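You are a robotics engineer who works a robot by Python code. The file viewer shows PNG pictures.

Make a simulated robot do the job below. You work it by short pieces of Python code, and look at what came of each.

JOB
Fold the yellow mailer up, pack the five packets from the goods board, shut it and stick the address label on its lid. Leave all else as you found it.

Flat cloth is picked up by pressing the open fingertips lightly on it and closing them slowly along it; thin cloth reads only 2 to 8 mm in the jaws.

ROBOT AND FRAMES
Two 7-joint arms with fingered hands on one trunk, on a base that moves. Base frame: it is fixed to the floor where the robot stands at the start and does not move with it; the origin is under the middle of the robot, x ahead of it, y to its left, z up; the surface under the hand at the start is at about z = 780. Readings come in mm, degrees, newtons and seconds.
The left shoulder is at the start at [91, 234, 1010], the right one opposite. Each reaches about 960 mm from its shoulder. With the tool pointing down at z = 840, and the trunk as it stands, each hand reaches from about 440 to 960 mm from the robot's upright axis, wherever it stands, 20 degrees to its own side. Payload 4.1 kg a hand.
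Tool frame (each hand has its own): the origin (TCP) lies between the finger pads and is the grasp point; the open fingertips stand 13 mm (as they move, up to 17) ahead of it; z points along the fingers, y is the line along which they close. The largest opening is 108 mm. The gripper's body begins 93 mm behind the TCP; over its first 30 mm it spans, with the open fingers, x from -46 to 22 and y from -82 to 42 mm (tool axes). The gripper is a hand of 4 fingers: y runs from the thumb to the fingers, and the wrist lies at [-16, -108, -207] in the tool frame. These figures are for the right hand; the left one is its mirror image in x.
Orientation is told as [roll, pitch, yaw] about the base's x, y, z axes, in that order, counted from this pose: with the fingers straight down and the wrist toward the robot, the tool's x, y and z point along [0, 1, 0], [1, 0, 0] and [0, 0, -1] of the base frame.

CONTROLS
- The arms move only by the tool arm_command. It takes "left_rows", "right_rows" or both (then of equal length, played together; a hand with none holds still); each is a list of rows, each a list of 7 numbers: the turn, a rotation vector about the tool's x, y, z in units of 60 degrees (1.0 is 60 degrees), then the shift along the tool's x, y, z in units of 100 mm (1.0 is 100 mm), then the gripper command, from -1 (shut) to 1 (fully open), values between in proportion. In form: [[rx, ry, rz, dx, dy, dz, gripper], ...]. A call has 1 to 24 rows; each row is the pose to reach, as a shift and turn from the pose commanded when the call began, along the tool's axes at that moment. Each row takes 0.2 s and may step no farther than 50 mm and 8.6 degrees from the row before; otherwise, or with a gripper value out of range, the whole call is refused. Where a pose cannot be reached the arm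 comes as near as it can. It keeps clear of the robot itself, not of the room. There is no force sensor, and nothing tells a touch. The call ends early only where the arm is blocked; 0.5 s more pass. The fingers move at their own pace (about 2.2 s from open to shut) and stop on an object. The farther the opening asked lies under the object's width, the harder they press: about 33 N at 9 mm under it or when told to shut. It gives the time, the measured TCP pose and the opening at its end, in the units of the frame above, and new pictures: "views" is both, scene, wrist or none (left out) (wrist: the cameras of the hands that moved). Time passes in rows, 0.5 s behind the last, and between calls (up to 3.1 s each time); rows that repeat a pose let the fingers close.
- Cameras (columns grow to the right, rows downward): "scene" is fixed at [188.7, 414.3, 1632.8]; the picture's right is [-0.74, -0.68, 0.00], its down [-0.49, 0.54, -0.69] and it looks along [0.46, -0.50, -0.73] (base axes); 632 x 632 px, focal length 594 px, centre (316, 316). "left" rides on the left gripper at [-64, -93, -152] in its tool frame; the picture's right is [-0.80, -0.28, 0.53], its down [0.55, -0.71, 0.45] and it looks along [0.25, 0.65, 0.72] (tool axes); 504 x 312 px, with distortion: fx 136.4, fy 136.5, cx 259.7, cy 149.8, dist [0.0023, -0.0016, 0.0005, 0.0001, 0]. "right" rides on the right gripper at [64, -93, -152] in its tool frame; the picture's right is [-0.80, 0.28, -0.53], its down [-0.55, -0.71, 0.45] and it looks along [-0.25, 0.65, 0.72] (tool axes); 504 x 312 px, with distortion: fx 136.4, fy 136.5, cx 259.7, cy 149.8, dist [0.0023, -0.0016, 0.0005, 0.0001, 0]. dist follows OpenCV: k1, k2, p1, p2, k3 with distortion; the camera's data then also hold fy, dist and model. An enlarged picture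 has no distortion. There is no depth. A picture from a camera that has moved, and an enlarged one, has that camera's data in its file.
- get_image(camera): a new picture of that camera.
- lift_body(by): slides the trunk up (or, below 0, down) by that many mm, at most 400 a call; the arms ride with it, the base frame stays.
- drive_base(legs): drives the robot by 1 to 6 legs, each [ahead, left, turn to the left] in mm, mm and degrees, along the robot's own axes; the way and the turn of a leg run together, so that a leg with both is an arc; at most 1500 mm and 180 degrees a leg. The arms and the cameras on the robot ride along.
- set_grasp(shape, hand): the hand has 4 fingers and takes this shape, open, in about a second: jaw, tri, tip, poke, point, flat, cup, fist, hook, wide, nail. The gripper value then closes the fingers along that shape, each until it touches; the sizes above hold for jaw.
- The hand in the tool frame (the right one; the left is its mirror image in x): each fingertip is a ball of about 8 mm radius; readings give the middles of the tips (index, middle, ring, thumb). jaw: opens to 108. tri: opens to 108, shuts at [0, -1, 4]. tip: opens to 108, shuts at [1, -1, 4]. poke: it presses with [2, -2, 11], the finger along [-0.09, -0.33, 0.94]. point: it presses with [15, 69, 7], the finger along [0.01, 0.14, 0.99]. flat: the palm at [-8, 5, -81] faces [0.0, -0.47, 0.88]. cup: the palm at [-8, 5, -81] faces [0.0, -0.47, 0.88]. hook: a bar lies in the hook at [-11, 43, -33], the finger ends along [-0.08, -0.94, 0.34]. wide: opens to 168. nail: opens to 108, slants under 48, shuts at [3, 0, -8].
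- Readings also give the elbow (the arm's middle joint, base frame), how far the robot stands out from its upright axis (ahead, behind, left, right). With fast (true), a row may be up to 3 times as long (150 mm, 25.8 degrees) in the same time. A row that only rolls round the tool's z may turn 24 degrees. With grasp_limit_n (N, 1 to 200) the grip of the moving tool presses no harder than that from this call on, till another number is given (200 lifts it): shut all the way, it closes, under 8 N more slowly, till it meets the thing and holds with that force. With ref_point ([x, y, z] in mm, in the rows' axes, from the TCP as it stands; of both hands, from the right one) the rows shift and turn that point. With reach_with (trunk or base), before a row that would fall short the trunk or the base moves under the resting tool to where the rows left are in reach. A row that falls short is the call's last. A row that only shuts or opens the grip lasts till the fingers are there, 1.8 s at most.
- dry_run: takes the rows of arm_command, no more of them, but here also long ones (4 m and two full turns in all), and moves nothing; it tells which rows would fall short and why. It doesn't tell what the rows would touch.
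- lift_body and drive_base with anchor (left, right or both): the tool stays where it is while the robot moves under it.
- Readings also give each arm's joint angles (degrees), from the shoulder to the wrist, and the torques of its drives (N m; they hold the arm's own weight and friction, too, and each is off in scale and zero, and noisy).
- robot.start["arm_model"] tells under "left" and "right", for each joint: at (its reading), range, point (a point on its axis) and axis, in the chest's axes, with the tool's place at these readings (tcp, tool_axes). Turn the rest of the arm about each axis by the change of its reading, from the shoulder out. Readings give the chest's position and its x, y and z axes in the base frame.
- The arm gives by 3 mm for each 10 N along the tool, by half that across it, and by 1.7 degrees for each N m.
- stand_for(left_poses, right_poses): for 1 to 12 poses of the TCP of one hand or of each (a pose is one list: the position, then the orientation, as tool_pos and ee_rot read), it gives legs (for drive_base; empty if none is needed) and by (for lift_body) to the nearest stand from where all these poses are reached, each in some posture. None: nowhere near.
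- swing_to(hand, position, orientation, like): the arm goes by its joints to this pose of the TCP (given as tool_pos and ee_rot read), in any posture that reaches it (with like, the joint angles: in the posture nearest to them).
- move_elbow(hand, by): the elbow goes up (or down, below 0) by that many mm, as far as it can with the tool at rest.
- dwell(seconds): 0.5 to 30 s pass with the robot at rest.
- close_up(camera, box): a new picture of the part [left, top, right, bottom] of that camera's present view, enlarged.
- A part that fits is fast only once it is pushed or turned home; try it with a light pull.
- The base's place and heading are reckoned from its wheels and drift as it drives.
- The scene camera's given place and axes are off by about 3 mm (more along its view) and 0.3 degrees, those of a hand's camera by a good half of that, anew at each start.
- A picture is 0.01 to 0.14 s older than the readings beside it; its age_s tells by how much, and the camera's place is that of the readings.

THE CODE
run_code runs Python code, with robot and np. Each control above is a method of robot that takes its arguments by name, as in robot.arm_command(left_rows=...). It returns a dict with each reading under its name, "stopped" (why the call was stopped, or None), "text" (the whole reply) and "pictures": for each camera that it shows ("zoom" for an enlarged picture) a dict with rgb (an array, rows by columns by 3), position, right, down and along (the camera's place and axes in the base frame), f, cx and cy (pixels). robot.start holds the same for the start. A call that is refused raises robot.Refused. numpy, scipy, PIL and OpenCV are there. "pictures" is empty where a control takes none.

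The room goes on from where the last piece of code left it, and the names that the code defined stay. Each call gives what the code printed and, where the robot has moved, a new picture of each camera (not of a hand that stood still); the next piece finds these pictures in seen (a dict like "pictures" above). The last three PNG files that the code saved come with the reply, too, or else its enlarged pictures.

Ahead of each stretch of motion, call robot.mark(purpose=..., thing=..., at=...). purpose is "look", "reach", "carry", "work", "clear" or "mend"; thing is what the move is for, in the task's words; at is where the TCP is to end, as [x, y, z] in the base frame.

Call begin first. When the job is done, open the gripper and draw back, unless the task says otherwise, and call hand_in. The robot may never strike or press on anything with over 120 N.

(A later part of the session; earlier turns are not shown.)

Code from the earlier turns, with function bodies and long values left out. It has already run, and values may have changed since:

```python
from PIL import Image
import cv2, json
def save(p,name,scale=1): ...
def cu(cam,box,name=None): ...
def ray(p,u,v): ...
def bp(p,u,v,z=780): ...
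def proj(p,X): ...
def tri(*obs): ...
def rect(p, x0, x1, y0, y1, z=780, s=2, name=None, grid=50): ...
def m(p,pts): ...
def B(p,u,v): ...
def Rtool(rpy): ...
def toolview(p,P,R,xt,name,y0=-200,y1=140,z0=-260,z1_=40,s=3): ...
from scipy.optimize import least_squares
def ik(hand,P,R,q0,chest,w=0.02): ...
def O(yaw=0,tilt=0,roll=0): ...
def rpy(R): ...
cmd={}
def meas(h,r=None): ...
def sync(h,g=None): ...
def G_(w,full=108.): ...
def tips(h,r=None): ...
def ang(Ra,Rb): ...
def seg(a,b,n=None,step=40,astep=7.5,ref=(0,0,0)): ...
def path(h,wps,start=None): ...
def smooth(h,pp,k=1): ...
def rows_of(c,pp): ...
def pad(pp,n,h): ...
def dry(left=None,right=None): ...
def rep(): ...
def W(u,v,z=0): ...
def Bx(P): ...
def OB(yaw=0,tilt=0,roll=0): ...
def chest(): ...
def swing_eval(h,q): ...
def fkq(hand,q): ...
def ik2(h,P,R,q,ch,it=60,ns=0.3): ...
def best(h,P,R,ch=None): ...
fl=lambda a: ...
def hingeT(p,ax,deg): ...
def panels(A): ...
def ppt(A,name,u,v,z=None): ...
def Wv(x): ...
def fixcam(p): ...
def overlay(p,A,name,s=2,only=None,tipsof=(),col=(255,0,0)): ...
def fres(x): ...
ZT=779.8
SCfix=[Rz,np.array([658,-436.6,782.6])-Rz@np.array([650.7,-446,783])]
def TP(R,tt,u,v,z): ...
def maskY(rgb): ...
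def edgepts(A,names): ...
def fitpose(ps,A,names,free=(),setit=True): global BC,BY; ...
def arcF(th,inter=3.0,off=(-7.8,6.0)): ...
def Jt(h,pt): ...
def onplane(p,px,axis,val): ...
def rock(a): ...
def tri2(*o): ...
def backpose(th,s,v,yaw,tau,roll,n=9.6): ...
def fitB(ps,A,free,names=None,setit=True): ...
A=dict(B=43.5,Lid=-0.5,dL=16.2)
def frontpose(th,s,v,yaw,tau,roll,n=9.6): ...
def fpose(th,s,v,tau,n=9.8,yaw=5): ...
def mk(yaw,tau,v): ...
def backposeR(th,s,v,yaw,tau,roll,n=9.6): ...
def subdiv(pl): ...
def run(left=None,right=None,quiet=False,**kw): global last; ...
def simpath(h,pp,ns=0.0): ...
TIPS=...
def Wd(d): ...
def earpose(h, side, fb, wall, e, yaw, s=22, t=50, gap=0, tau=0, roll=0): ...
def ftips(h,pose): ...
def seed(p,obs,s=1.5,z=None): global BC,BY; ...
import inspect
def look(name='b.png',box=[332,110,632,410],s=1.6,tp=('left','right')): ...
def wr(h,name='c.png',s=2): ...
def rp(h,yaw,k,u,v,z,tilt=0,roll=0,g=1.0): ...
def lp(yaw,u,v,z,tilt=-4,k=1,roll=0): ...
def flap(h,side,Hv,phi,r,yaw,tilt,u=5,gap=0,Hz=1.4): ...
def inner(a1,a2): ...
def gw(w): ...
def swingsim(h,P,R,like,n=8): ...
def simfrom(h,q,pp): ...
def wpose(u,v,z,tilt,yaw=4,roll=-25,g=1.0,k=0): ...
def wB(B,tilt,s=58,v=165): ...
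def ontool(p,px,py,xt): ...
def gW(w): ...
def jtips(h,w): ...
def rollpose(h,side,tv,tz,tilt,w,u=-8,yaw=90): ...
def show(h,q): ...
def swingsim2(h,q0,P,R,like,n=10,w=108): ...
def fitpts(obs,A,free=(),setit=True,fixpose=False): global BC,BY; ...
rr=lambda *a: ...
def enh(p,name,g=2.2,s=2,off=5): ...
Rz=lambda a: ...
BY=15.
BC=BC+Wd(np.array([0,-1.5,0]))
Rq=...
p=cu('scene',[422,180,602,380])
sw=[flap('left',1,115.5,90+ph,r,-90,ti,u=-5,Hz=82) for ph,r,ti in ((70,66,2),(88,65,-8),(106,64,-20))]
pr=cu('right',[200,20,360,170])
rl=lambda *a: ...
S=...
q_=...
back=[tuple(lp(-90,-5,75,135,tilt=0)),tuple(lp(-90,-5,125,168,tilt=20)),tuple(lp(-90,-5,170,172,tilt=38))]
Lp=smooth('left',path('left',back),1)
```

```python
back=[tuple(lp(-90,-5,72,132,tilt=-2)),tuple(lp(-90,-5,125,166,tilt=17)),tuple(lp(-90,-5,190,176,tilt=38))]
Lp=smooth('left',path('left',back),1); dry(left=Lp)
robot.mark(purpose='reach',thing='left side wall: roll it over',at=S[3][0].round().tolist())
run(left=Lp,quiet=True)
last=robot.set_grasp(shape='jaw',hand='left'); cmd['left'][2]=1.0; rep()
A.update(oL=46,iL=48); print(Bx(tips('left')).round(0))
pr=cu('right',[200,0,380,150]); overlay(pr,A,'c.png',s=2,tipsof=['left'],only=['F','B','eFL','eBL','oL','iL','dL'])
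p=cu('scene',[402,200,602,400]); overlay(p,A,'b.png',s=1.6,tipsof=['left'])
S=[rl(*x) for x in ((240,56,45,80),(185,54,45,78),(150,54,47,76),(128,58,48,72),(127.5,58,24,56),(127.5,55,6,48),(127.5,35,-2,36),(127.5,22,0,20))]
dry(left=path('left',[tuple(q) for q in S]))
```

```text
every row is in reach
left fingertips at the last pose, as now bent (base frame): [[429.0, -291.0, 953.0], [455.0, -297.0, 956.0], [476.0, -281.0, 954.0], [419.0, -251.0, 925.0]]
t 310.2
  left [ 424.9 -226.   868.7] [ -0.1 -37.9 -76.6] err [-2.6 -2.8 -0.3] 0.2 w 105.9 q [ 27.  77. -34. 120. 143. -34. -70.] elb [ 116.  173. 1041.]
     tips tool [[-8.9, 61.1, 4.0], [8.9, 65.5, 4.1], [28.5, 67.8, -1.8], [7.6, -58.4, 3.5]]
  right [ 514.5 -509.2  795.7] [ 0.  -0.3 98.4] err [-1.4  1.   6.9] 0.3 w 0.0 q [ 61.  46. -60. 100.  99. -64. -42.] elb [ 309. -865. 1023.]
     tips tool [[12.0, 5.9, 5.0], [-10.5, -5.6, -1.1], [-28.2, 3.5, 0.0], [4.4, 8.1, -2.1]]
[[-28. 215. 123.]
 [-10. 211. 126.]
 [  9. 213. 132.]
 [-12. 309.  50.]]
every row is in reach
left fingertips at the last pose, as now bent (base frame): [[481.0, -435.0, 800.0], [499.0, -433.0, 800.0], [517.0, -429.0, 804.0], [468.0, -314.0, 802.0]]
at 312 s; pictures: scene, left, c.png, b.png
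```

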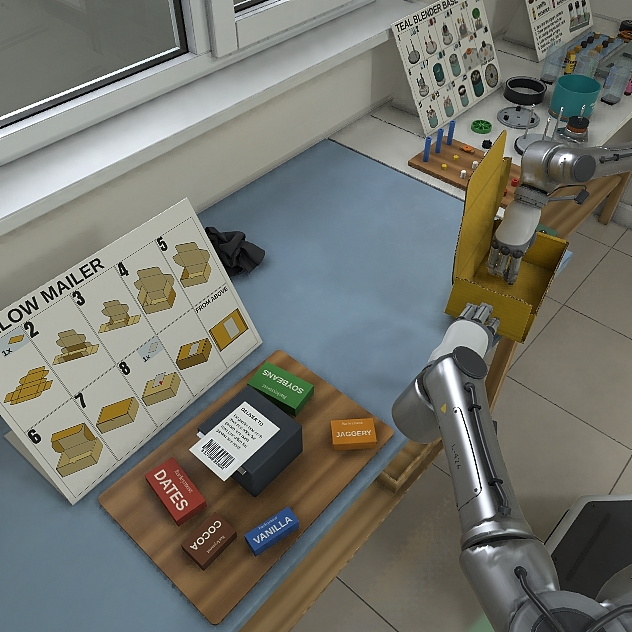

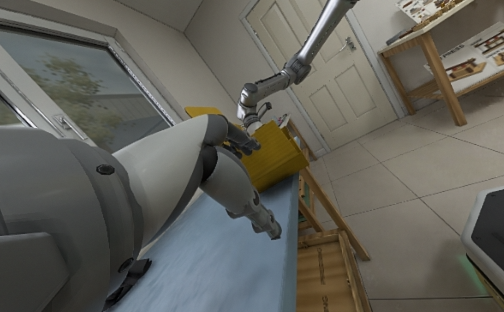

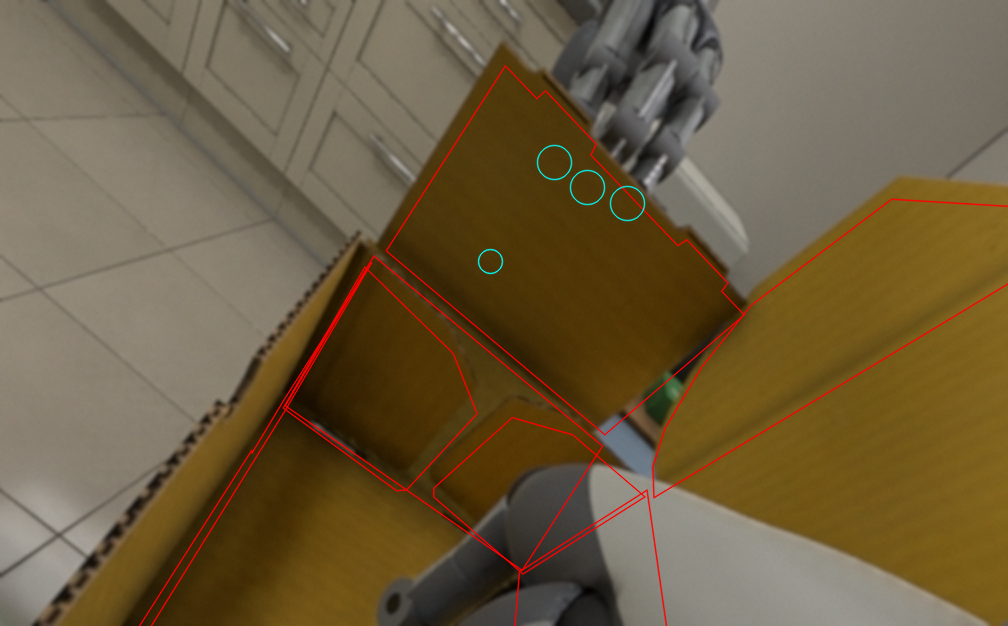

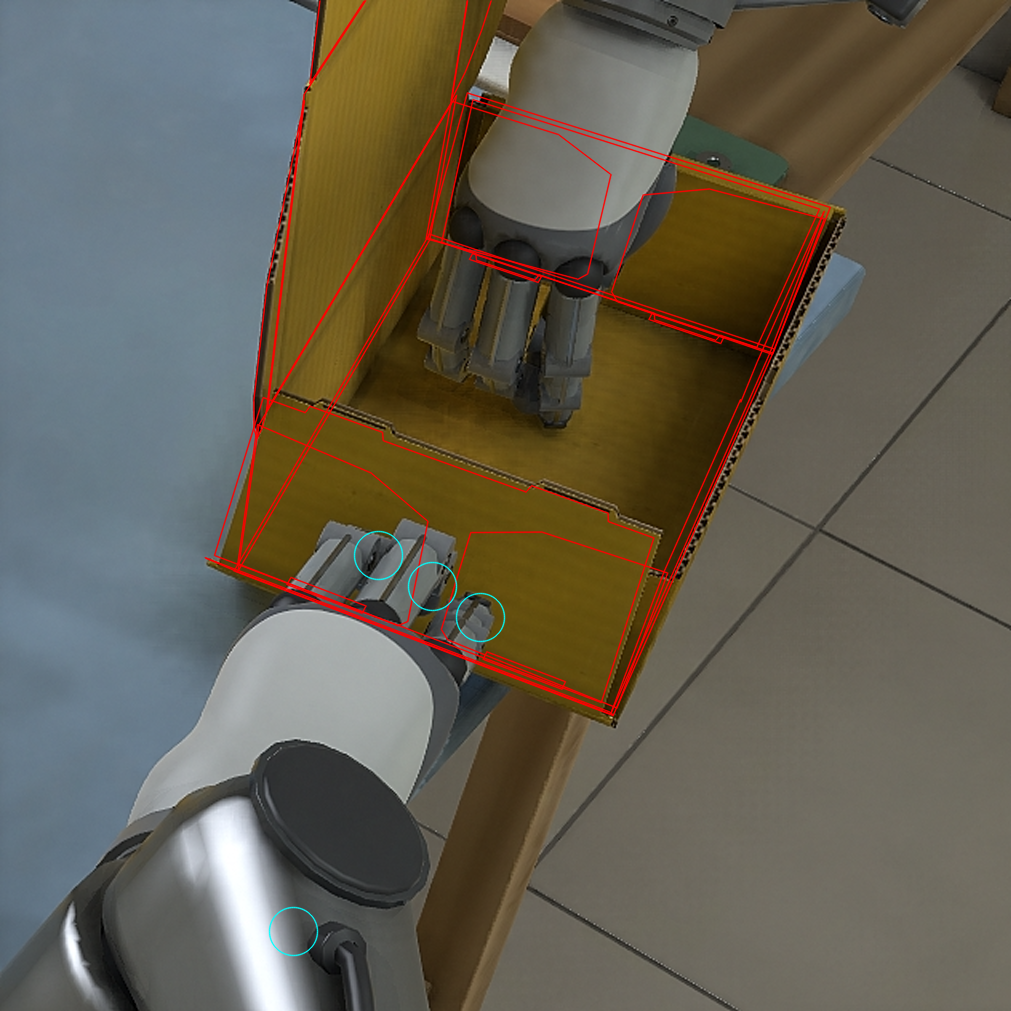

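```python
obs=[(p,'iL',(68.3,278),(274,394),1.6),(p,'iL',(-68.3,278),(660,533),1.6),(p,'oL',(75,196),(208,562),1.6),(p,'oL',(-75,196),(615,721),1.6),(p,'F',(-152,115),(679,577),1.6),(p,'F',(-152,-115),(840,216),1.6),(p,'oR',(-75,-196),(843,211),1.6),(p,'oR',(75,-196),(480,94),1.6),(p,'Lid',(296,107.4),(307,88),1.6),(pr,'iL',(-68.3,278),(501,42),2),(pr,'F',(-152,115),(360,236),2)]
fitpts(obs,A,['F','B','oL','iL'])
S=[rl(*x) for x in ((240,56,45,80),(185,54,45,78),(150,54,47,76),(128,58,48,72))]
Pr,Rr_,_=cmd['right']
run(left=path('left',[tuple(S[0]),tuple(S[1]),(*S[2],dict(n=2)),(*S[3],dict(n=2))]),right=[[Pr+[0,0,3],Rr_,-1]]); print(Bx(tips('left')).round(0))
A.update(oL=90,iL=58)
pr=cu('right',[200,20,360,170]); overlay(pr,A,'c.png',s=2,tipsof=['left'],only=['F','B','eFL','eBL','oL','iL','dL'])
p=cu('scene',[402,200,602,400]); overlay(p,A,'b.png',s=1.6,tipsof=['left'])
```

```text
pose [ 500.6 -480.3   12.8] {'F': 89.6, 'B': 86.0, 'oL': 46.9, 'iL': 49.4}
[[-0.3, -0.0], [1.1, 1.1], [1.3, -0.5], [0.1, -1.4], [-0.3, 0.7], [0.7, 0.9], [-0.2, -0.2], [-0.3, 0.1], [-0.3, 2.3], [-0.3, 5.5], [-0.2, 5.5]]
t 316.4
  left [ 469.1 -383.7  871.7] [ -0.2 -47.9 -76.9] err [-1.1  0.4 -0.3] 0.2 w 65.7 q [ 41.  59. -49. 118. 133. -19. -64.] elb [217. 101. 981.]
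     tips tool [[-8.6, 36.8, 4.8], [9.7, 38.5, 3.9], [27.1, 33.6, 0.0], [4.2, -41.9, 2.8]]
  right [ 517.  -509.   795.7] [-0.  -0.2 98.4] err [1.1 1.2 3.9] 0.3 w 0.0 q [ 61.  46. -60. 100.  99. -63. -42.] elb [ 308. -866. 1022.]
     tips tool [[13.1, 6.1, 5.0], [-9.5, -5.3, 0.8], [-28.2, 3.5, 0.0], [3.9, 9.5, -1.6]]
[[-18.  73. 116.]
 [  1.  73. 118.]
 [ 18.  79. 117.]
 [ -5. 127.  59.]]
at 317 s; pictures: scene, left, c.png, b.png
```

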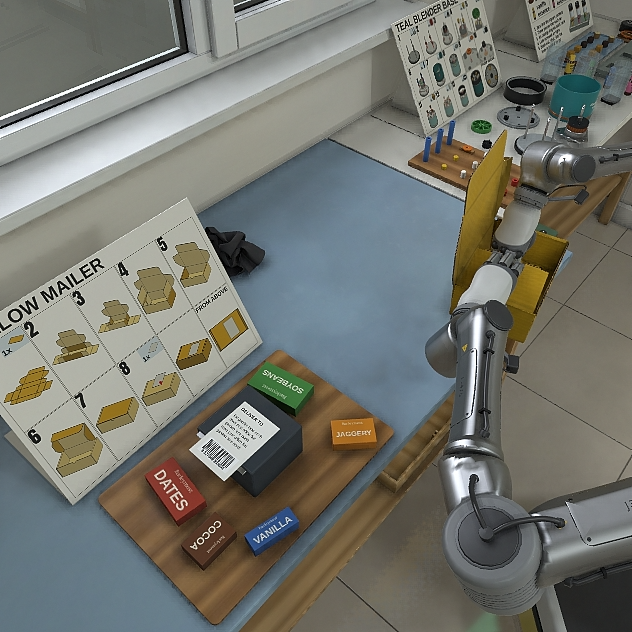

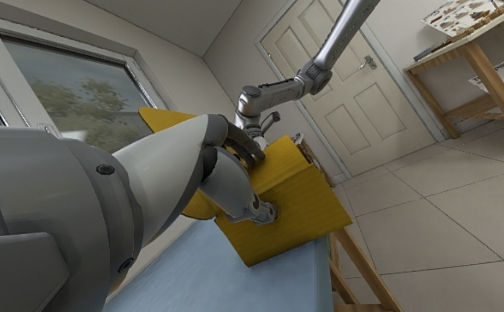

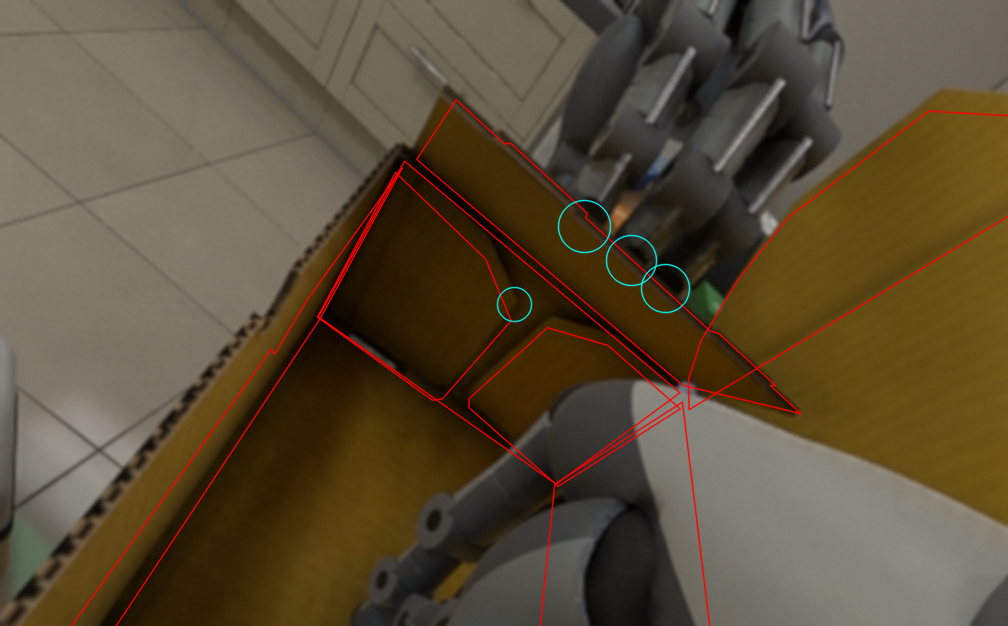

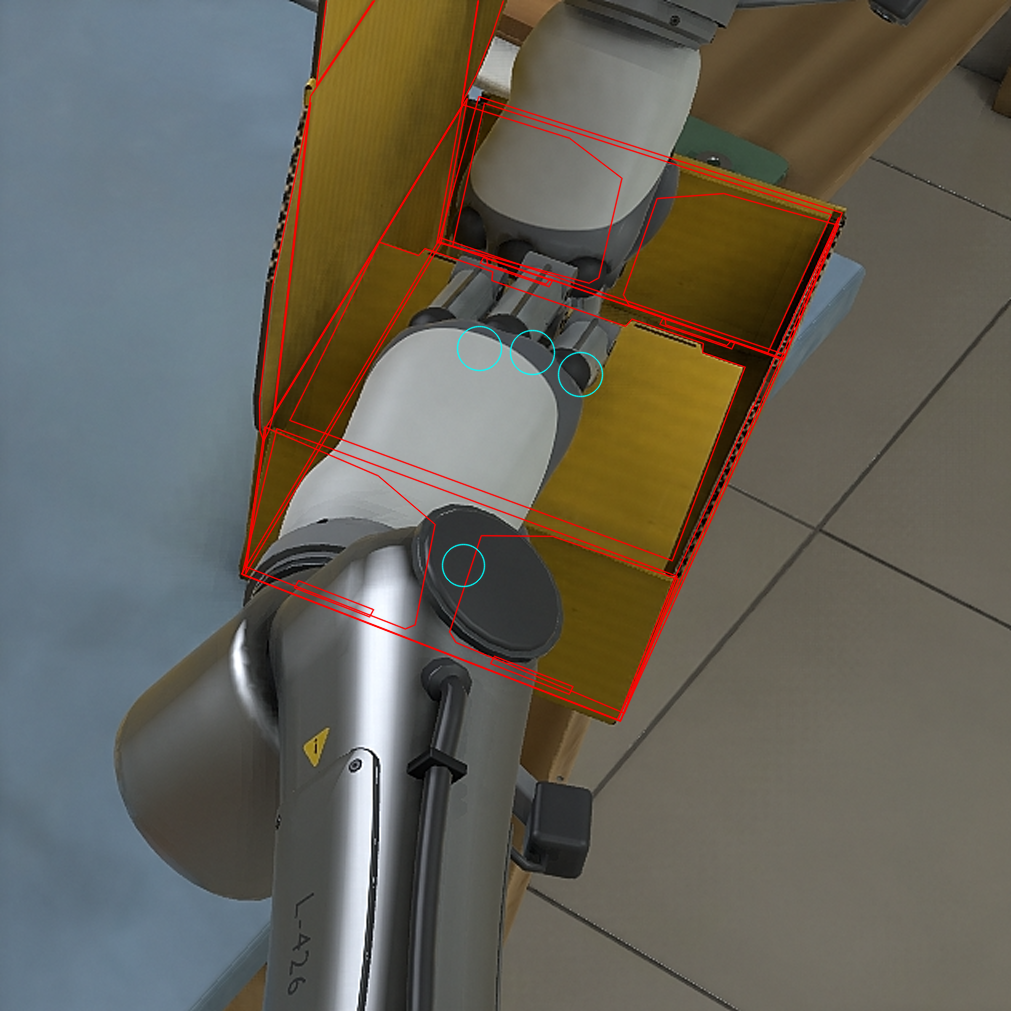

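```python
Lq=path('left',[(*rl(127.5,58,24,58),dict(n=3)),(*rl(127.5,52,6,50),dict(n=3)),(*rl(127.5,36,-2,42),dict(n=2)),(*rl(127.5,19,0,34),dict(n=2))])
dry(left=Lq); print(simpath('left',Lq)[::3])
robot.mark(purpose='work',thing='left inner wall: roll it down and snap its tabs in',at=W(-4,113,22).round().tolist())
run(left=Lq); print(Bx(tips('left')).round(0))
P3=W(-4,113,22); Rn=OB(-90,0)
run(left=path('left',[(P3,Rn,-1,dict(n=4)),(P3,Rn,-1,dict(n=4))])); print(Bx(tips('left')).round(0))
A.update(iL=180)
pr=cu('right',[220,40,340,160]); enh(pr,'c.png',g=2)
```

```text
every row is in reach
left fingertips at the last pose, as now bent (base frame): [[472.0, -421.0, 797.0], [491.0, -419.0, 797.0], [506.0, -409.0, 801.0], [468.0, -339.0, 798.0]]
[[  56.   63.  -66.  120.  127.  -12.  -53.    0.  252.  100. 1048.]
 [ 101.   55. -115.  120.  131.    2.  -37.    0.  325.   -3. 1243.]
 [ 115.   40. -129.  116.  139.    1.  -33.    0.  342. -110. 1307.]
 [ 114.   37. -132.  114.  139.    2.  -33.    0.  351. -124. 1295.]]
t 321.7
  left [ 473.6 -381.2  803. ] [  0.3   0.4 -76.7] err [1.1 0.2 1.7] 0.7 w 32.5 q [ 115.   38. -133.  115.  136.    4.  -30.] elb [ 348. -130. 1302.]
     tips tool [[-8.0, 19.6, 3.0], [10.3, 21.6, 3.6], [27.0, 19.1, -0.1], [1.5, -21.9, 1.7]]
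  right [ 516.1 -511.3  796.4] [-0.1 -0.3 98.4] err [ 0.2 -1.1  4.6] 0.4 w 0.0 q [ 61.  46. -60. 101.  99. -63. -42.] elb [ 308. -865. 1020.]
     tips tool [[12.3, 5.1, 4.9], [-11.3, -6.4, -0.6], [-28.2, 3.5, 0.0], [4.9, 11.1, -2.7]]
[[-12.  83.  20.]
 [  6.  81.  20.]
 [ 23.  84.  23.]
 [ -3. 125.  22.]]
t 323.9
  left [ 472.6 -371.3  801.6] [  0.2   0.2 -77. ] err [ 0.9 -0.3 -0.2] 0.4 w 9.9 q [ 114.   39. -133.  116.  135.    3.  -31.] elb [ 348. -118. 1300.]
     tips tool [[-10.5, 8.2, 3.5], [10.3, 10.2, 3.2], [26.9, 10.3, -0.6], [-1.0, -11.5, 0.2]]
  right [ 516.  -511.2  796.4] [-0.  -0.2 98.4] err [ 0.1 -1.   4.6] 0.3 w 0.0 q [ 61.  46. -60. 101.  99. -63. -42.] elb [ 308. -865. 1020.]
     tips tool [[11.8, 5.6, 5.5], [-9.4, -5.5, -1.1], [-28.2, 3.5, 0.0], [5.3, 11.5, -4.1]]
[[-14. 104.  18.]
 [  7. 102.  19.]
 [ 24. 102.  22.]
 [ -4. 124.  22.]]
at 324 s; pictures: scene, left, c.png
```

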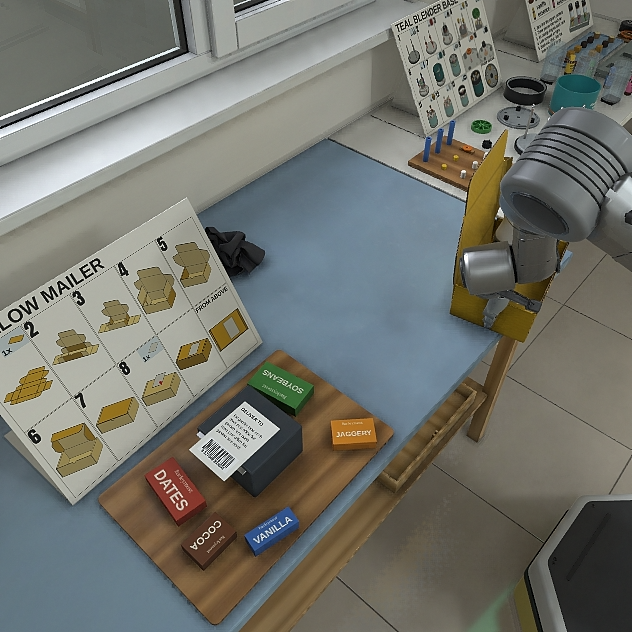

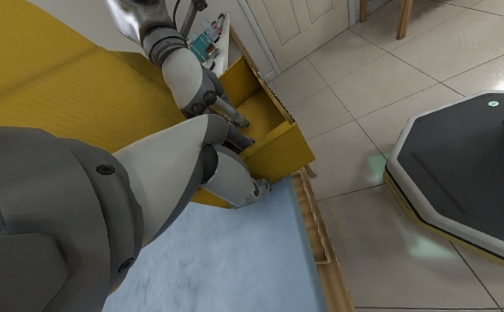

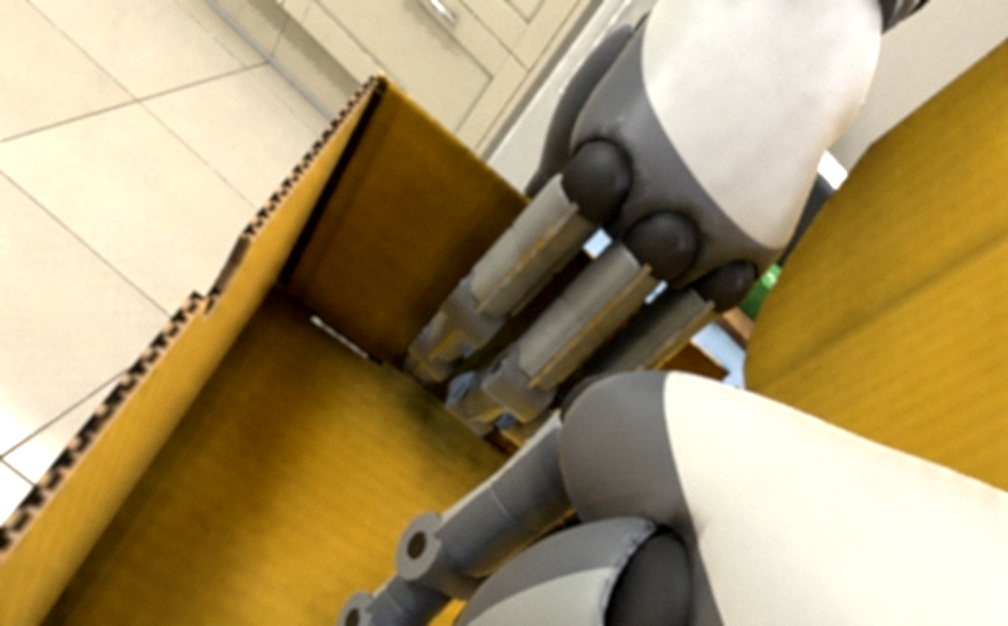

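```python
gA=cu('scene',[235,340,405,480]); gB=cu('scene',[130,440,320,590]); gC=cu('scene',[175,375,315,505])
for g,n in ((gA,'a.png'),(gB,'b.png'),(gC,'c.png')):
    Image.fromarray(cv2.resize(g['rgb'],None,fx=1.6,fy=1.6,interpolation=cv2.INTER_CUBIC)).save(n); print(g['rgb'].shape)
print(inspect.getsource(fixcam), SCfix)
```

```text
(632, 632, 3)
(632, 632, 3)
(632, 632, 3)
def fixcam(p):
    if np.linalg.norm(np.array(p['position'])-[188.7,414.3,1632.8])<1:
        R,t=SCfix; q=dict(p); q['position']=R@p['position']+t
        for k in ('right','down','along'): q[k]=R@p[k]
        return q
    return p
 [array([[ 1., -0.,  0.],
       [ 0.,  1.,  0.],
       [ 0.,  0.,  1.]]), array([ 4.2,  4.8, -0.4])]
at 326 s; pictures: a.png, b.png, c.png
```

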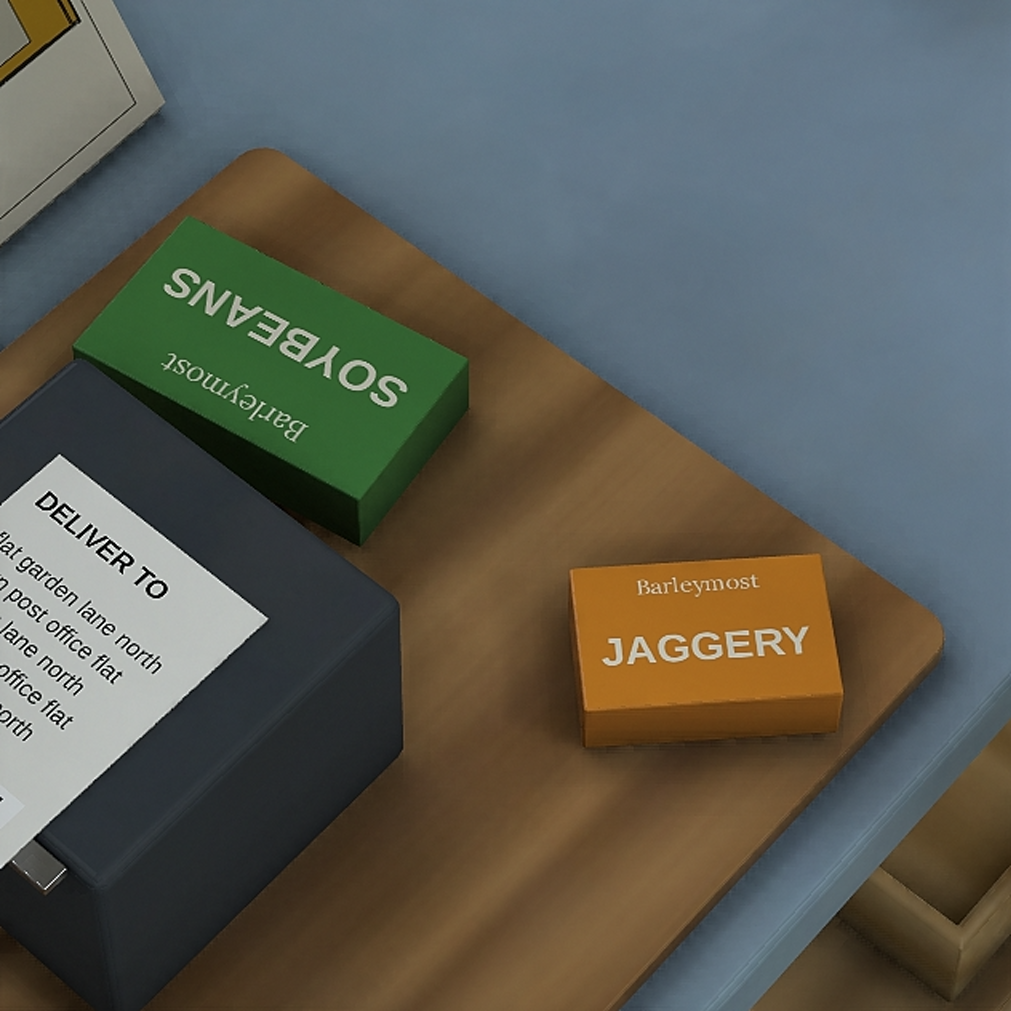

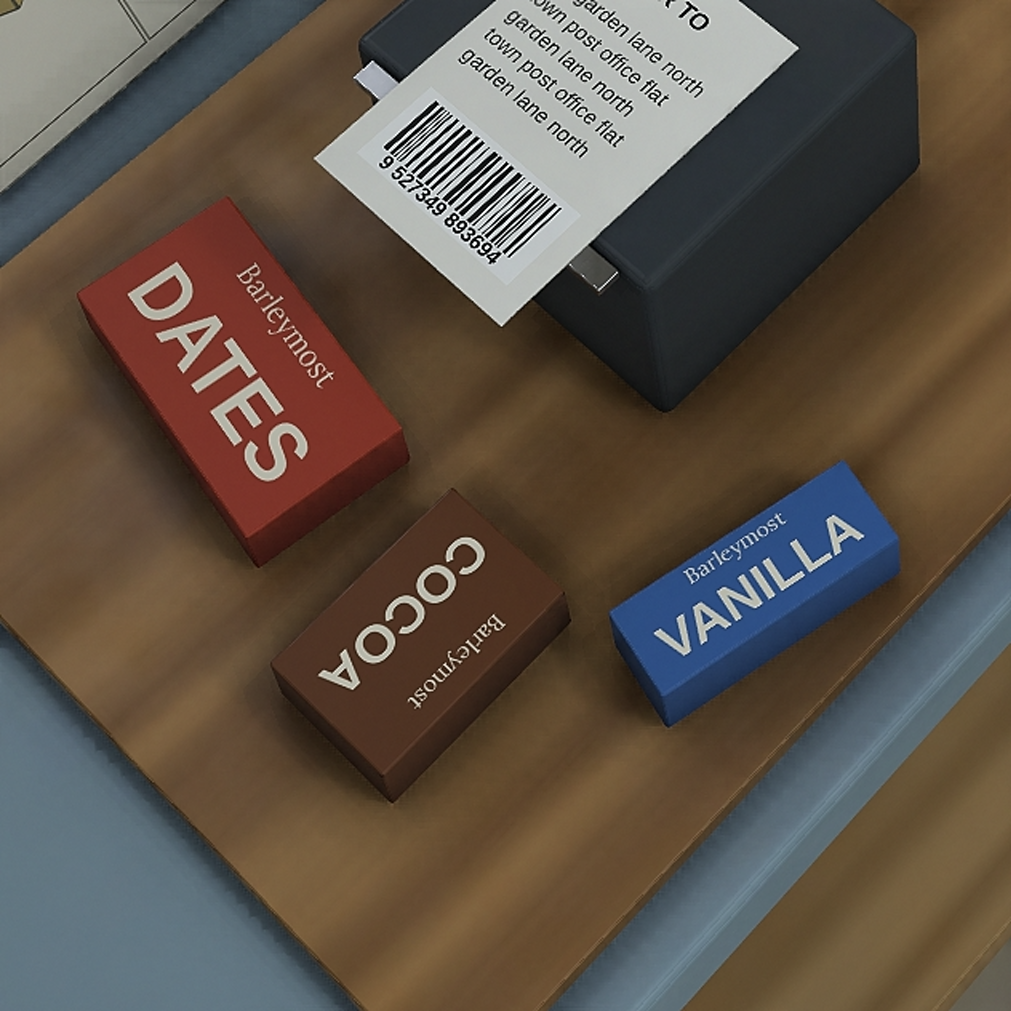

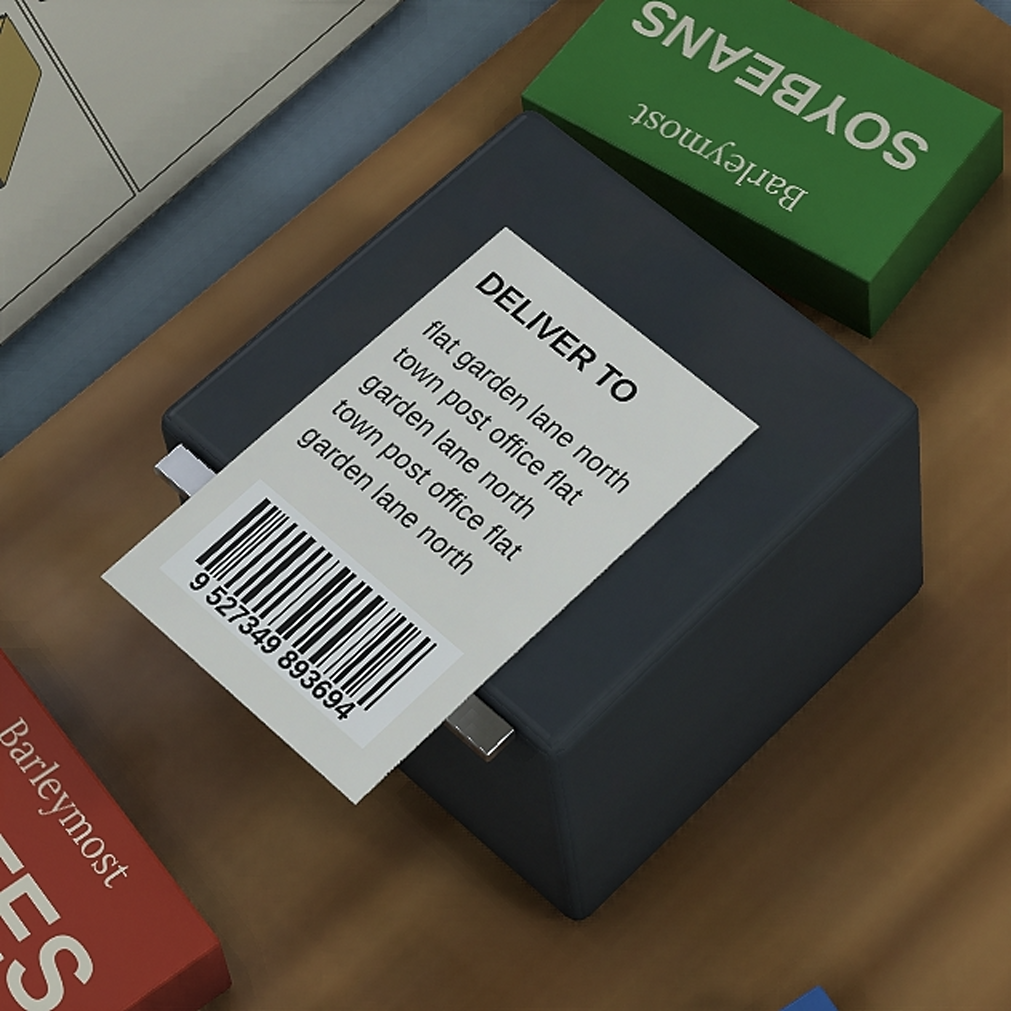

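```python
def fitcub(p,top,bots,z0,s=1.6):
    p=fixcam(p)
    def corners(x):
        c,sn=np.cos(np.radians(x[2])),np.sin(np.radians(x[2])); L=np.array([[1,1],[-1,1],[-1,-1],[1,-1]])*x[3:5]/2
        return x[:2]+L@np.array([[c,sn],[-sn,c]])
    T=np.array([bp(p,u/s,v/s,z0+25)[:2] for u,v in top]); e=T[0]-T[1]; sg=np.sign(np.cross(np.r_[e,0],np.r_[T[0]-T[3],0])[2])
    x0=np.r_[T.mean(0),np.degrees(np.arctan2(e[1],e[0])),np.linalg.norm(e),sg*np.linalg.norm(T[0]-T[3]),25]
    def f(x):
        C=corners(x); o=[proj(p,np.r_[C[i],z0+x[5]])-np.array(top[i])/s for i in range(4)]
        o+=[proj(p,np.r_[C[i],z0])-np.array(b)/s for i,b in bots]; return np.concatenate(o)
    r=least_squares(f,x0); x=r.x; x[4]=abs(x[4])
    if x[4]>x[3]: x[3],x[4]=x[4],x[3]; x[2]+=90
    x[2]=(x[2]+90)%180-90
    return x,np.abs(r.fun).max()
ZB=ZT+12
PK={}
DEF={'jaggery':(gA,[(569,570),(821,555),(843,692),(583,712)],[(3,(587,745)),(2,(839,731))]),
'soybeans':(gA,[(188,215),(468,357),(359,499),(73,350)],[(2,(361,545)),(1,(469,409))]),
'dates':(gB,[(229,196),(402,429),(245,545),(78,293)],[(2,(258,567)),(1,(410,461))]),
'cocoa':(gB,[(454,488),(564,592),(383,777),(270,666)],[(2,(392,802)),(1,(570,621))]),
'vanilla':(gB,[(842,461),(898,537),(663,694),(610,609)],[(2,(668,727)),(1,(900,574))]),
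'disp':(gC,[(528,104),(922,403),(556,754),(156,417)],[(1,(925,587)),(2,(580,924))])}
for k,(g,t,b) in DEF.items():
    PK[k],e=fitcub(g,t,b,ZB); print(k,PK[k].round(1),round(e,1))
zl=ZB+PK['disp'][5]
print([bp(fixcam(gC),u/1.6,v/1.6,zl).round(1).tolist() for u,v in ((506,227),(760,427),(356,804),(101,577))])
print([bp(fixcam(gA),u/1.6,v/1.6,ZB).round(0).tolist() for u,v in ((262,140),(952,630),(620,985))])
```

```text
jaggery [500.7  -1.   47.3  69.2  43.9  18.2] 2.0
soybeans [649.8  16.4  11.2  97.9  57.   23.9] 1.4
dates [632.6 256.2  -7.7  94.7  49.4  17.1] 2.3
cocoa [536.1 270.7 -88.   64.2  43.8  17.9] 0.7
vanilla [480.3 200.9  77.8  73.2  27.   22.3] 0.8
disp [599.7 128.1   1.7 117.7 107.2  72.9] 1.4
[[639.2, 101.6, 864.7], [563.1, 99.5, 864.7], [559.7, 213.3, 864.7], [635.5, 215.6, 864.7]]
[[724.0, -51.0, 792.0], [458.0, -57.0, 792.0], [455.0, 84.0, 792.0]]
at 326 s; pictures: none, as the robot has not moved
```

```python
BCk,BYk=BC.copy(),BY
def keyposes(bc):
    global BC,BY
    BC=np.array([*bc,0.]); BY=0.
    K=[('dates','left',np.array([633,256,807.]),O(-8,0)),('soy','left',np.array([650,16,807.]),O(11,0)),('van','left',np.array([480,201,807.]),O(-12,0)),('jag','left',np.array([500,0,807.]),O(-43,0)),
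    ('put','left',W(-4,-59,18),OB(0,0)),('over','left',W(-4,0,130),OB(0,0)),
    ('holdR','right',W(93,-20,262),OB(0,0)),('holdL','left',W(93,40,262),OB(0,0)),
    ('dL0','left',W(110,260,140),OB(-90,0)),('dL1','left',W(-20,130,140),OB(-30,0)),('dR0','right',W(110,-260,140),OB(90,0)),('dR1','right',W(-20,-130,140),OB(30,0)),
    ('lab65','left',np.array([597,203,865.]),O(-90,65)),('labflip','left',np.array([597,203,865.]),O(90,-90)),('labput65','left',W(-45,0,100),OB(0,55)),('labputflip','left',W(-45,0,100),OB(180,-80))]
    return K
for base,bc in (((-90,-424),(580,-330)),((-40,-250),(580,-300)),((-20,-120),(580,-290)),((-20,-20),(580,-280))):
    ch=chest()+np.array([base[0]+90,base[1]+424,0]); print('---',base,bc)
    out=[]
    for nm,h,P,R in keyposes(bc):
        q,e,mg,pts=best(h,P,R,ch); out.append(f"{nm}:{'X%d'%e if e>1 else int(mg)}({int(q[5])})")
    print(' '.join(out))
BC,BY=BCk,BYk
```

```text
--- (-90, -424) (580, -330)
dates:42(-54) soy:52(-60) van:48(-33) jag:33(-43) put:35(-70) over:27(-85) holdR:45(-69) holdL:47(-64) dL0:X3(-99) dL1:25(-72) dR0:35(-79) dR1:28(-78) lab65:X135(-115) labflip:X96(-113) labput65:27(-63) labputflip:12(-81)
--- (-40, -250) (580, -300)
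dates:47(-49) soy:33(-76) van:18(-22) jag:13(-25) put:38(-76) over:29(-81) holdR:38(-68) holdL:44(-70) dL0:38(-76) dL1:16(-79) dR0:32(-82) dR1:14(-76) lab65:X70(-115) labflip:22(-92) labput65:32(-82) labputflip:18(-83)
--- (-20, -120) (580, -290)
dates:32(-62) soy:31(-83) van:5(-41) jag:9(-40) put:26(-76) over:39(-75) holdR:30(-82) holdL:42(-72) dL0:45(-69) dL1:21(-81) dR0:24(-90) dR1:14(-67) lab65:13(-101) labflip:36(-75) labput65:18(-88) labputflip:28(-81)
--- (-20, -20) (580, -280)
dates:27(-72) soy:36(-76) van:1(-57) jag:13(-50) put:10(-72) over:26(-74) holdR:31(-81) holdL:32(-73) dL0:47(-67) dL1:31(-80) dR0:X11(-107) dR1:21(-57) lab65:25(-89) labflip:42(-64) labput65:9(-95) labputflip:16(-80)
at 326 s; pictures: none, as the robot has not moved
```

```python
for base,bc in (((-80,-200),(585,-300)),((-70,-150),(585,-290))):
    ch=chest()+np.array([base[0]+90,base[1]+424,0]); print('---',base,bc)
    out=[]
    for nm,h,P,R in keyposes(bc):
        q,e,mg,pts=best(h,P,R,ch); out.append(f"{nm}:{'X%d'%e if e>1 else int(mg)}({int(q[5])})")
    print(' '.join(out))
BC,BY=BCk,BYk
Pl,Rl,_=cmd['left']; rel=Bx(Pl); Rrel=Rz(-BY)@Rl
BC=np.array([585,-300,0.]); BY=0.; Pn=W(*rel); Rn=Rz(BY)@Rrel; BC,BY=BCk,BYk
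Lp=path('left',[(Pn+[0,0,1],Rn,-1,dict(n=8))]); print(simpath('left',Lp)); dry(left=Lp)
```

```text
--- (-80, -200) (585, -300)
dates:50(-54) soy:40(-61) van:19(-29) jag:18(-28) put:35(-72) over:41(-73) holdR:46(-65) holdL:45(-69) dL0:36(-78) dL1:28(-78) dR0:X1(-99) dR1:24(-71) lab65:X46(-115) labflip:25(-89) labput65:28(-80) labputflip:32(-80)
--- (-70, -150) (585, -290)
dates:44(-59) soy:39(-66) van:14(-36) jag:17(-34) put:29(-72) over:41(-73) holdR:42(-64) holdL:44(-70) dL0:39(-75) dL1:28(-79) dR0:X4(-101) dR1:23(-69) lab65:X31(-115) labflip:32(-81) labput65:26(-88) labputflip:34(-80)
[[ 109.   45. -128.  114.  130.   -4.  -33.    0.  345.  -72. 1276.]
 [ 104.   50. -121.  111.  128.  -12.  -36.    0.  338.  -32. 1251.]
 [  98.   54. -114.  108.  127.  -20.  -41.    0.  330.   -1. 1226.]
 [  94.   57. -108.  104.  129.  -27.  -47.    0.  323.   18. 1207.]
 [  90.   58. -104.  100.  131.  -34.  -54.    0.  318.   31. 1191.]
 [  87.   59. -100.   95.  133.  -39.  -60.    0.  314.   38. 1179.]
 [  85.   59.  -97.   89.  135.  -45.  -65.    0.  313.   42. 1168.]
 [  83.   59.  -94.   83.  137.  -51.  -71.    0.  314.   43. 1158.]]
every row is in reach
left fingertips at the last pose, as now bent (base frame): [[572.0, -196.0, 798.0], [591.0, -197.0, 800.0], [608.0, -197.0, 804.0], [580.0, -177.0, 802.0]]
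at 326 s; pictures: scene
```

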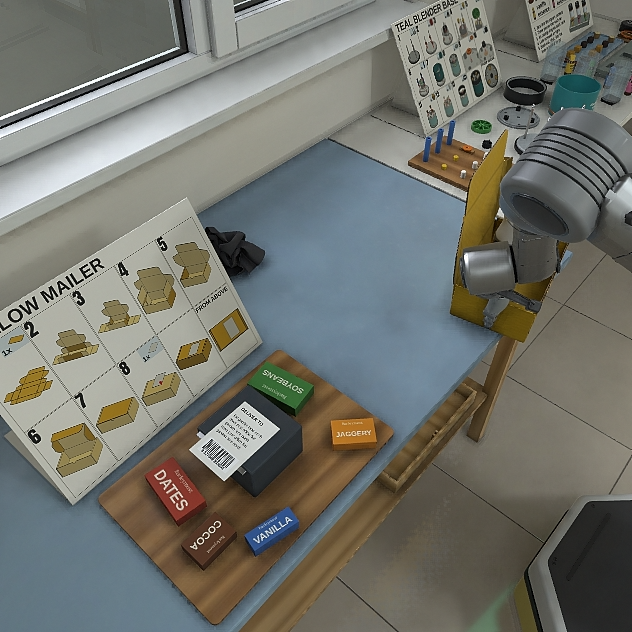

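```python
import inspect
p=robot.get_image(camera='scene')['pictures']['scene']
Image.fromarray(cv2.resize(p['rgb'],None,fx=1.6,fy=1.6,interpolation=cv2.INTER_CUBIC)).save('a.png')
pl=wr('left','b.png'); pr=wr('right','c.png')
for r_ in Lp: print(r_[0].round(1), np.round(rpy(r_[1]),1), r_[2])
print(last['text'])
```

```text
[ 485.4 -348.   801.9] [  0.    0.  -78.8] -1.0
[ 499. -325.  802.] [  0.    0.  -80.4] -1.0
[ 512.7 -302.   802.2] [  0.   0. -82.] -1.0
[ 526.3 -279.   802.3] [  0.    0.  -83.6] -1.0
[ 540.  -256.   802.4] [  0.    0.  -85.2] -1.0
[ 553.7 -233.   802.6] [  0.    0.  -86.8] -1.0
[ 567.3 -210.   802.7] [  0.    0.  -88.4] -1.0
[ 581.  -187.   802.8] [  0.   0. -90.] -1.0
time: 323.9
left_tool_pos: [472.6, -371.3, 801.6]
left_ee_rot: [0.2, 0.2, -77.0]
left_gripper_width: 9.9
left_shape: jaw
left_fingertips: [[-10.5, 8.2, 3.5], [10.3, 10.2, 3.2], [26.9, 10.3, -0.6], [-1.0, -11.5, 0.2]]
left_joint angles: [114.1, 39.3, -133.2, 115.7, 135.4, 2.9, -30.9]
left_joint torques: [19.95, 3.96, 8.34, 1.03, -0.56, 0.24, -0.1]
left_elbow: [347.5, -118.2, 1299.6]
right_tool_pos: [516.0, -511.2, 796.4]
right_ee_rot: [0.0, -0.2, 98.4]
right_gripper_width: 0.0
right_shape: jaw
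right_fingertips: [[11.8, 5.6, 5.5], [-9.4, -5.5, -1.1], [-28.2, 3.5, 0.0], [5.3, 11.5, -4.1]]
right_joint angles: [61.0, 46.5, -59.9, 100.6, 98.9, -63.4, -41.7]
right_joint torques: [18.83, 7.47, 6.83, 1.76, -1.03, 0.4, -0.11]
right_elbow: [308.5, -865.3, 1020.2]
left joints allow a turn about the tool's z of: [190.0, -30.0]
trunk travel left (down, up): [-617.0, 323.0]
robot x, y, heading: [-89.8, -423.8, -0.5]
stands out: [690.0, 289.0, 382.0, 513.0]
chest position: [-83.0, -423.9, 1111.8]
chest axes: [[1.0, -0.0092, -0.0032], [0.0092, 1.0, 0.0003], [0.0032, -0.0003, 1.0]]
at 326 s; pictures: a.png, b.png, c.png
```

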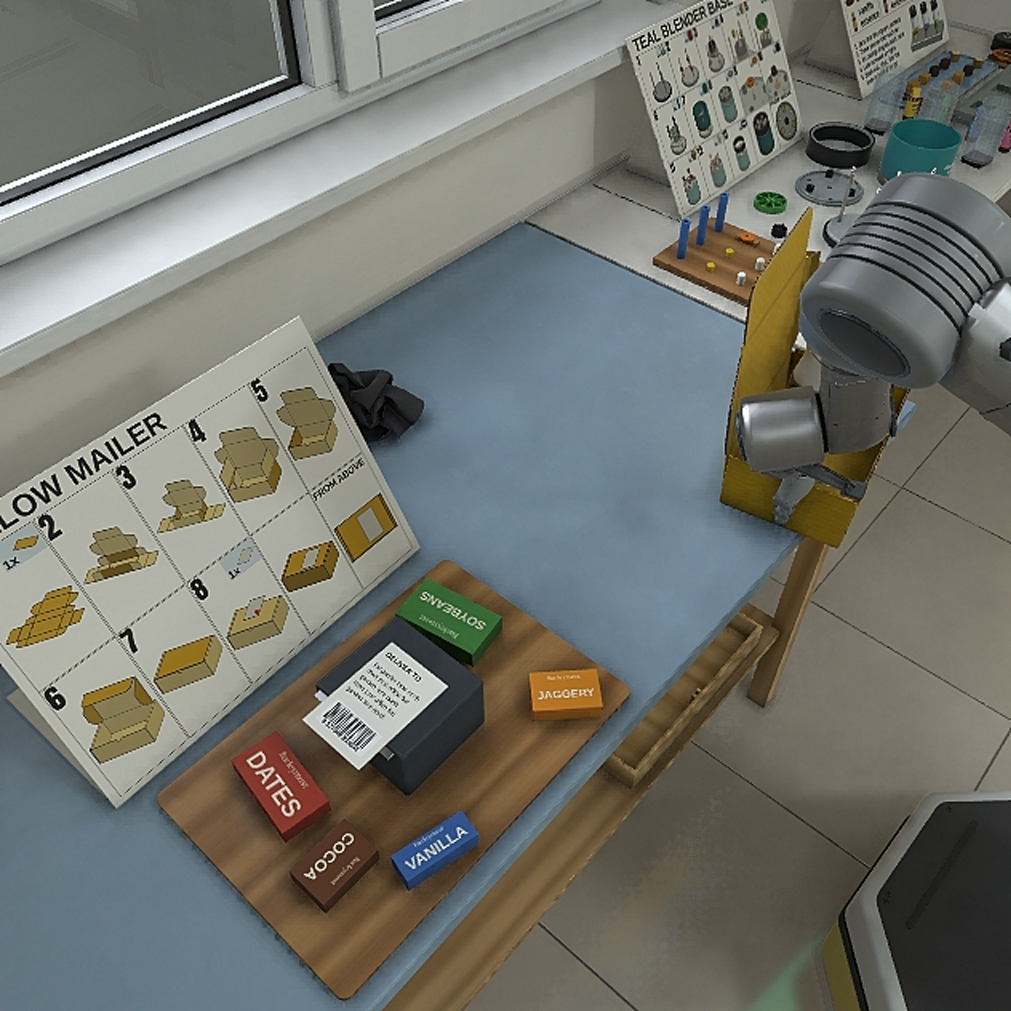

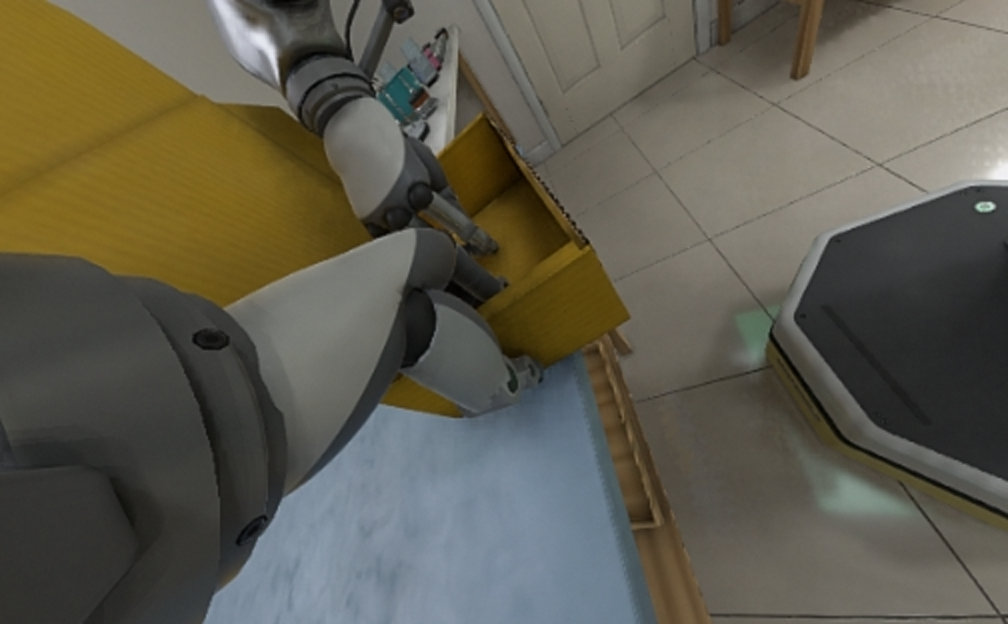

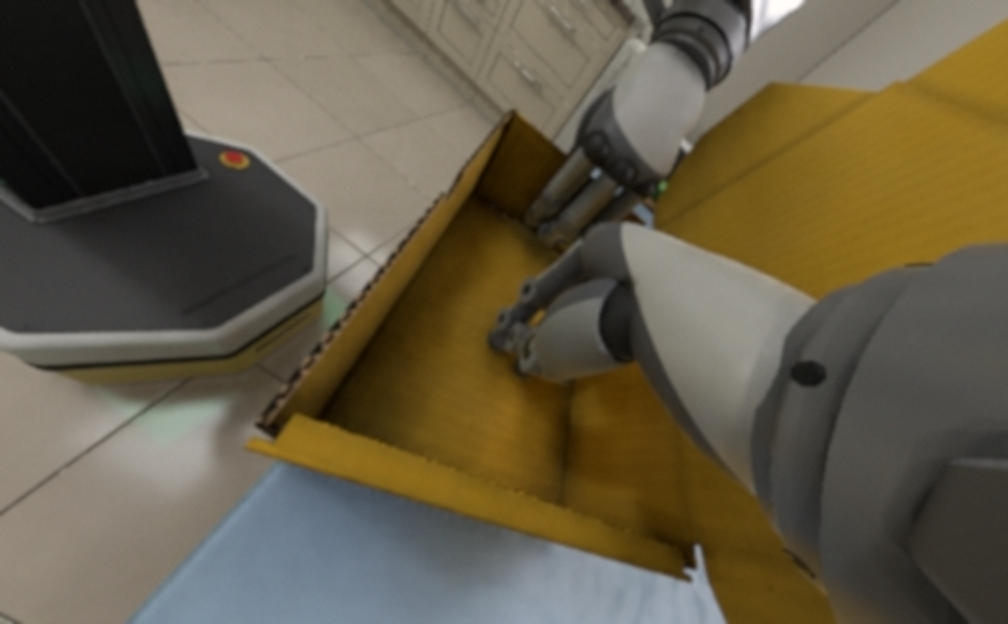

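```python
P0,R0_,_=cmd['right']
Rp=path('right',[(P0+[0,0,45],None,-1),(P0+[0,0,90],None,-1),(P0+[-3,-4,135],None,-1),([455,-640,975],O(75),-0.6),([400,-760,990],O(45),0)])
Rp=Rp[:3]+smooth('right',Rp,1)[3:]
Lp2=[list(cmd['left'])]*4+Lp
print(len(Rp),len(Lp2))
print(simpath('right',Rp))
dry(left=Lp2,right=Rp)
```

```text
14 12
[[   62.    48.   -59.   103.   100.   -64.   -40.     0.   316.  -869.
   1032.]
 [   63.    49.   -58.   103.   101.   -65.   -39.     0.   318.  -871.
   1044.]
 [   65.    50.   -57.   104.   103.   -67.   -37.     0.   320.  -873.
   1055.]
 [   66.    51.   -56.   105.   104.   -68.   -36.     0.   321.  -874.
   1067.]
 [   68.    51.   -55.   105.   106.   -69.   -36.     0.   322.  -876.
   1079.]
 [   69.    54.   -54.   107.   107.   -70.   -33.     0.   316.  -886.
   1091.]
 [   68.    59.   -52.   111.   107.   -68.   -29.     0.   296.  -911.
   1101.]
 [   66.    65.   -51.   117.   107.   -66.   -24.     0.   268.  -941.
   1114.]
 [   65.    71.   -49.   121.   107.   -64.   -19.     0.   236.  -968.
   1128.]
 [   62.    78.   -47.   125.   107.   -61.   -15.     0.   200.  -990.
   1144.]
 [   60.    85.   -46.   129.   107.   -58.   -10.     0.   162. -1008.
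   1161.]
 [   57.    92.   -46.   132.   106.   -54.    -5.     0.   122. -1020.
   1181.]
 [   55.    99.   -45.   134.   105.   -50.    -1.     0.    82. -1026.
   1204.]
 [   52.   106.   -46.   137.   104.   -45.     3.     0.    42. -1025.
   1230.]]
every row is in reach
left fingertips at the last pose, as now bent (base frame): [[572.0, -196.0, 798.0], [591.0, -197.0, 800.0], [608.0, -197.0, 804.0], [580.0, -177.0, 802.0]]
right fingertips at the last pose, as now bent (base frame): [[395.0, -748.0, 985.0], [404.0, -771.0, 991.0], [422.0, -777.0, 990.0], [405.0, -748.0, 994.0]]
at 326 s; pictures: scene
```

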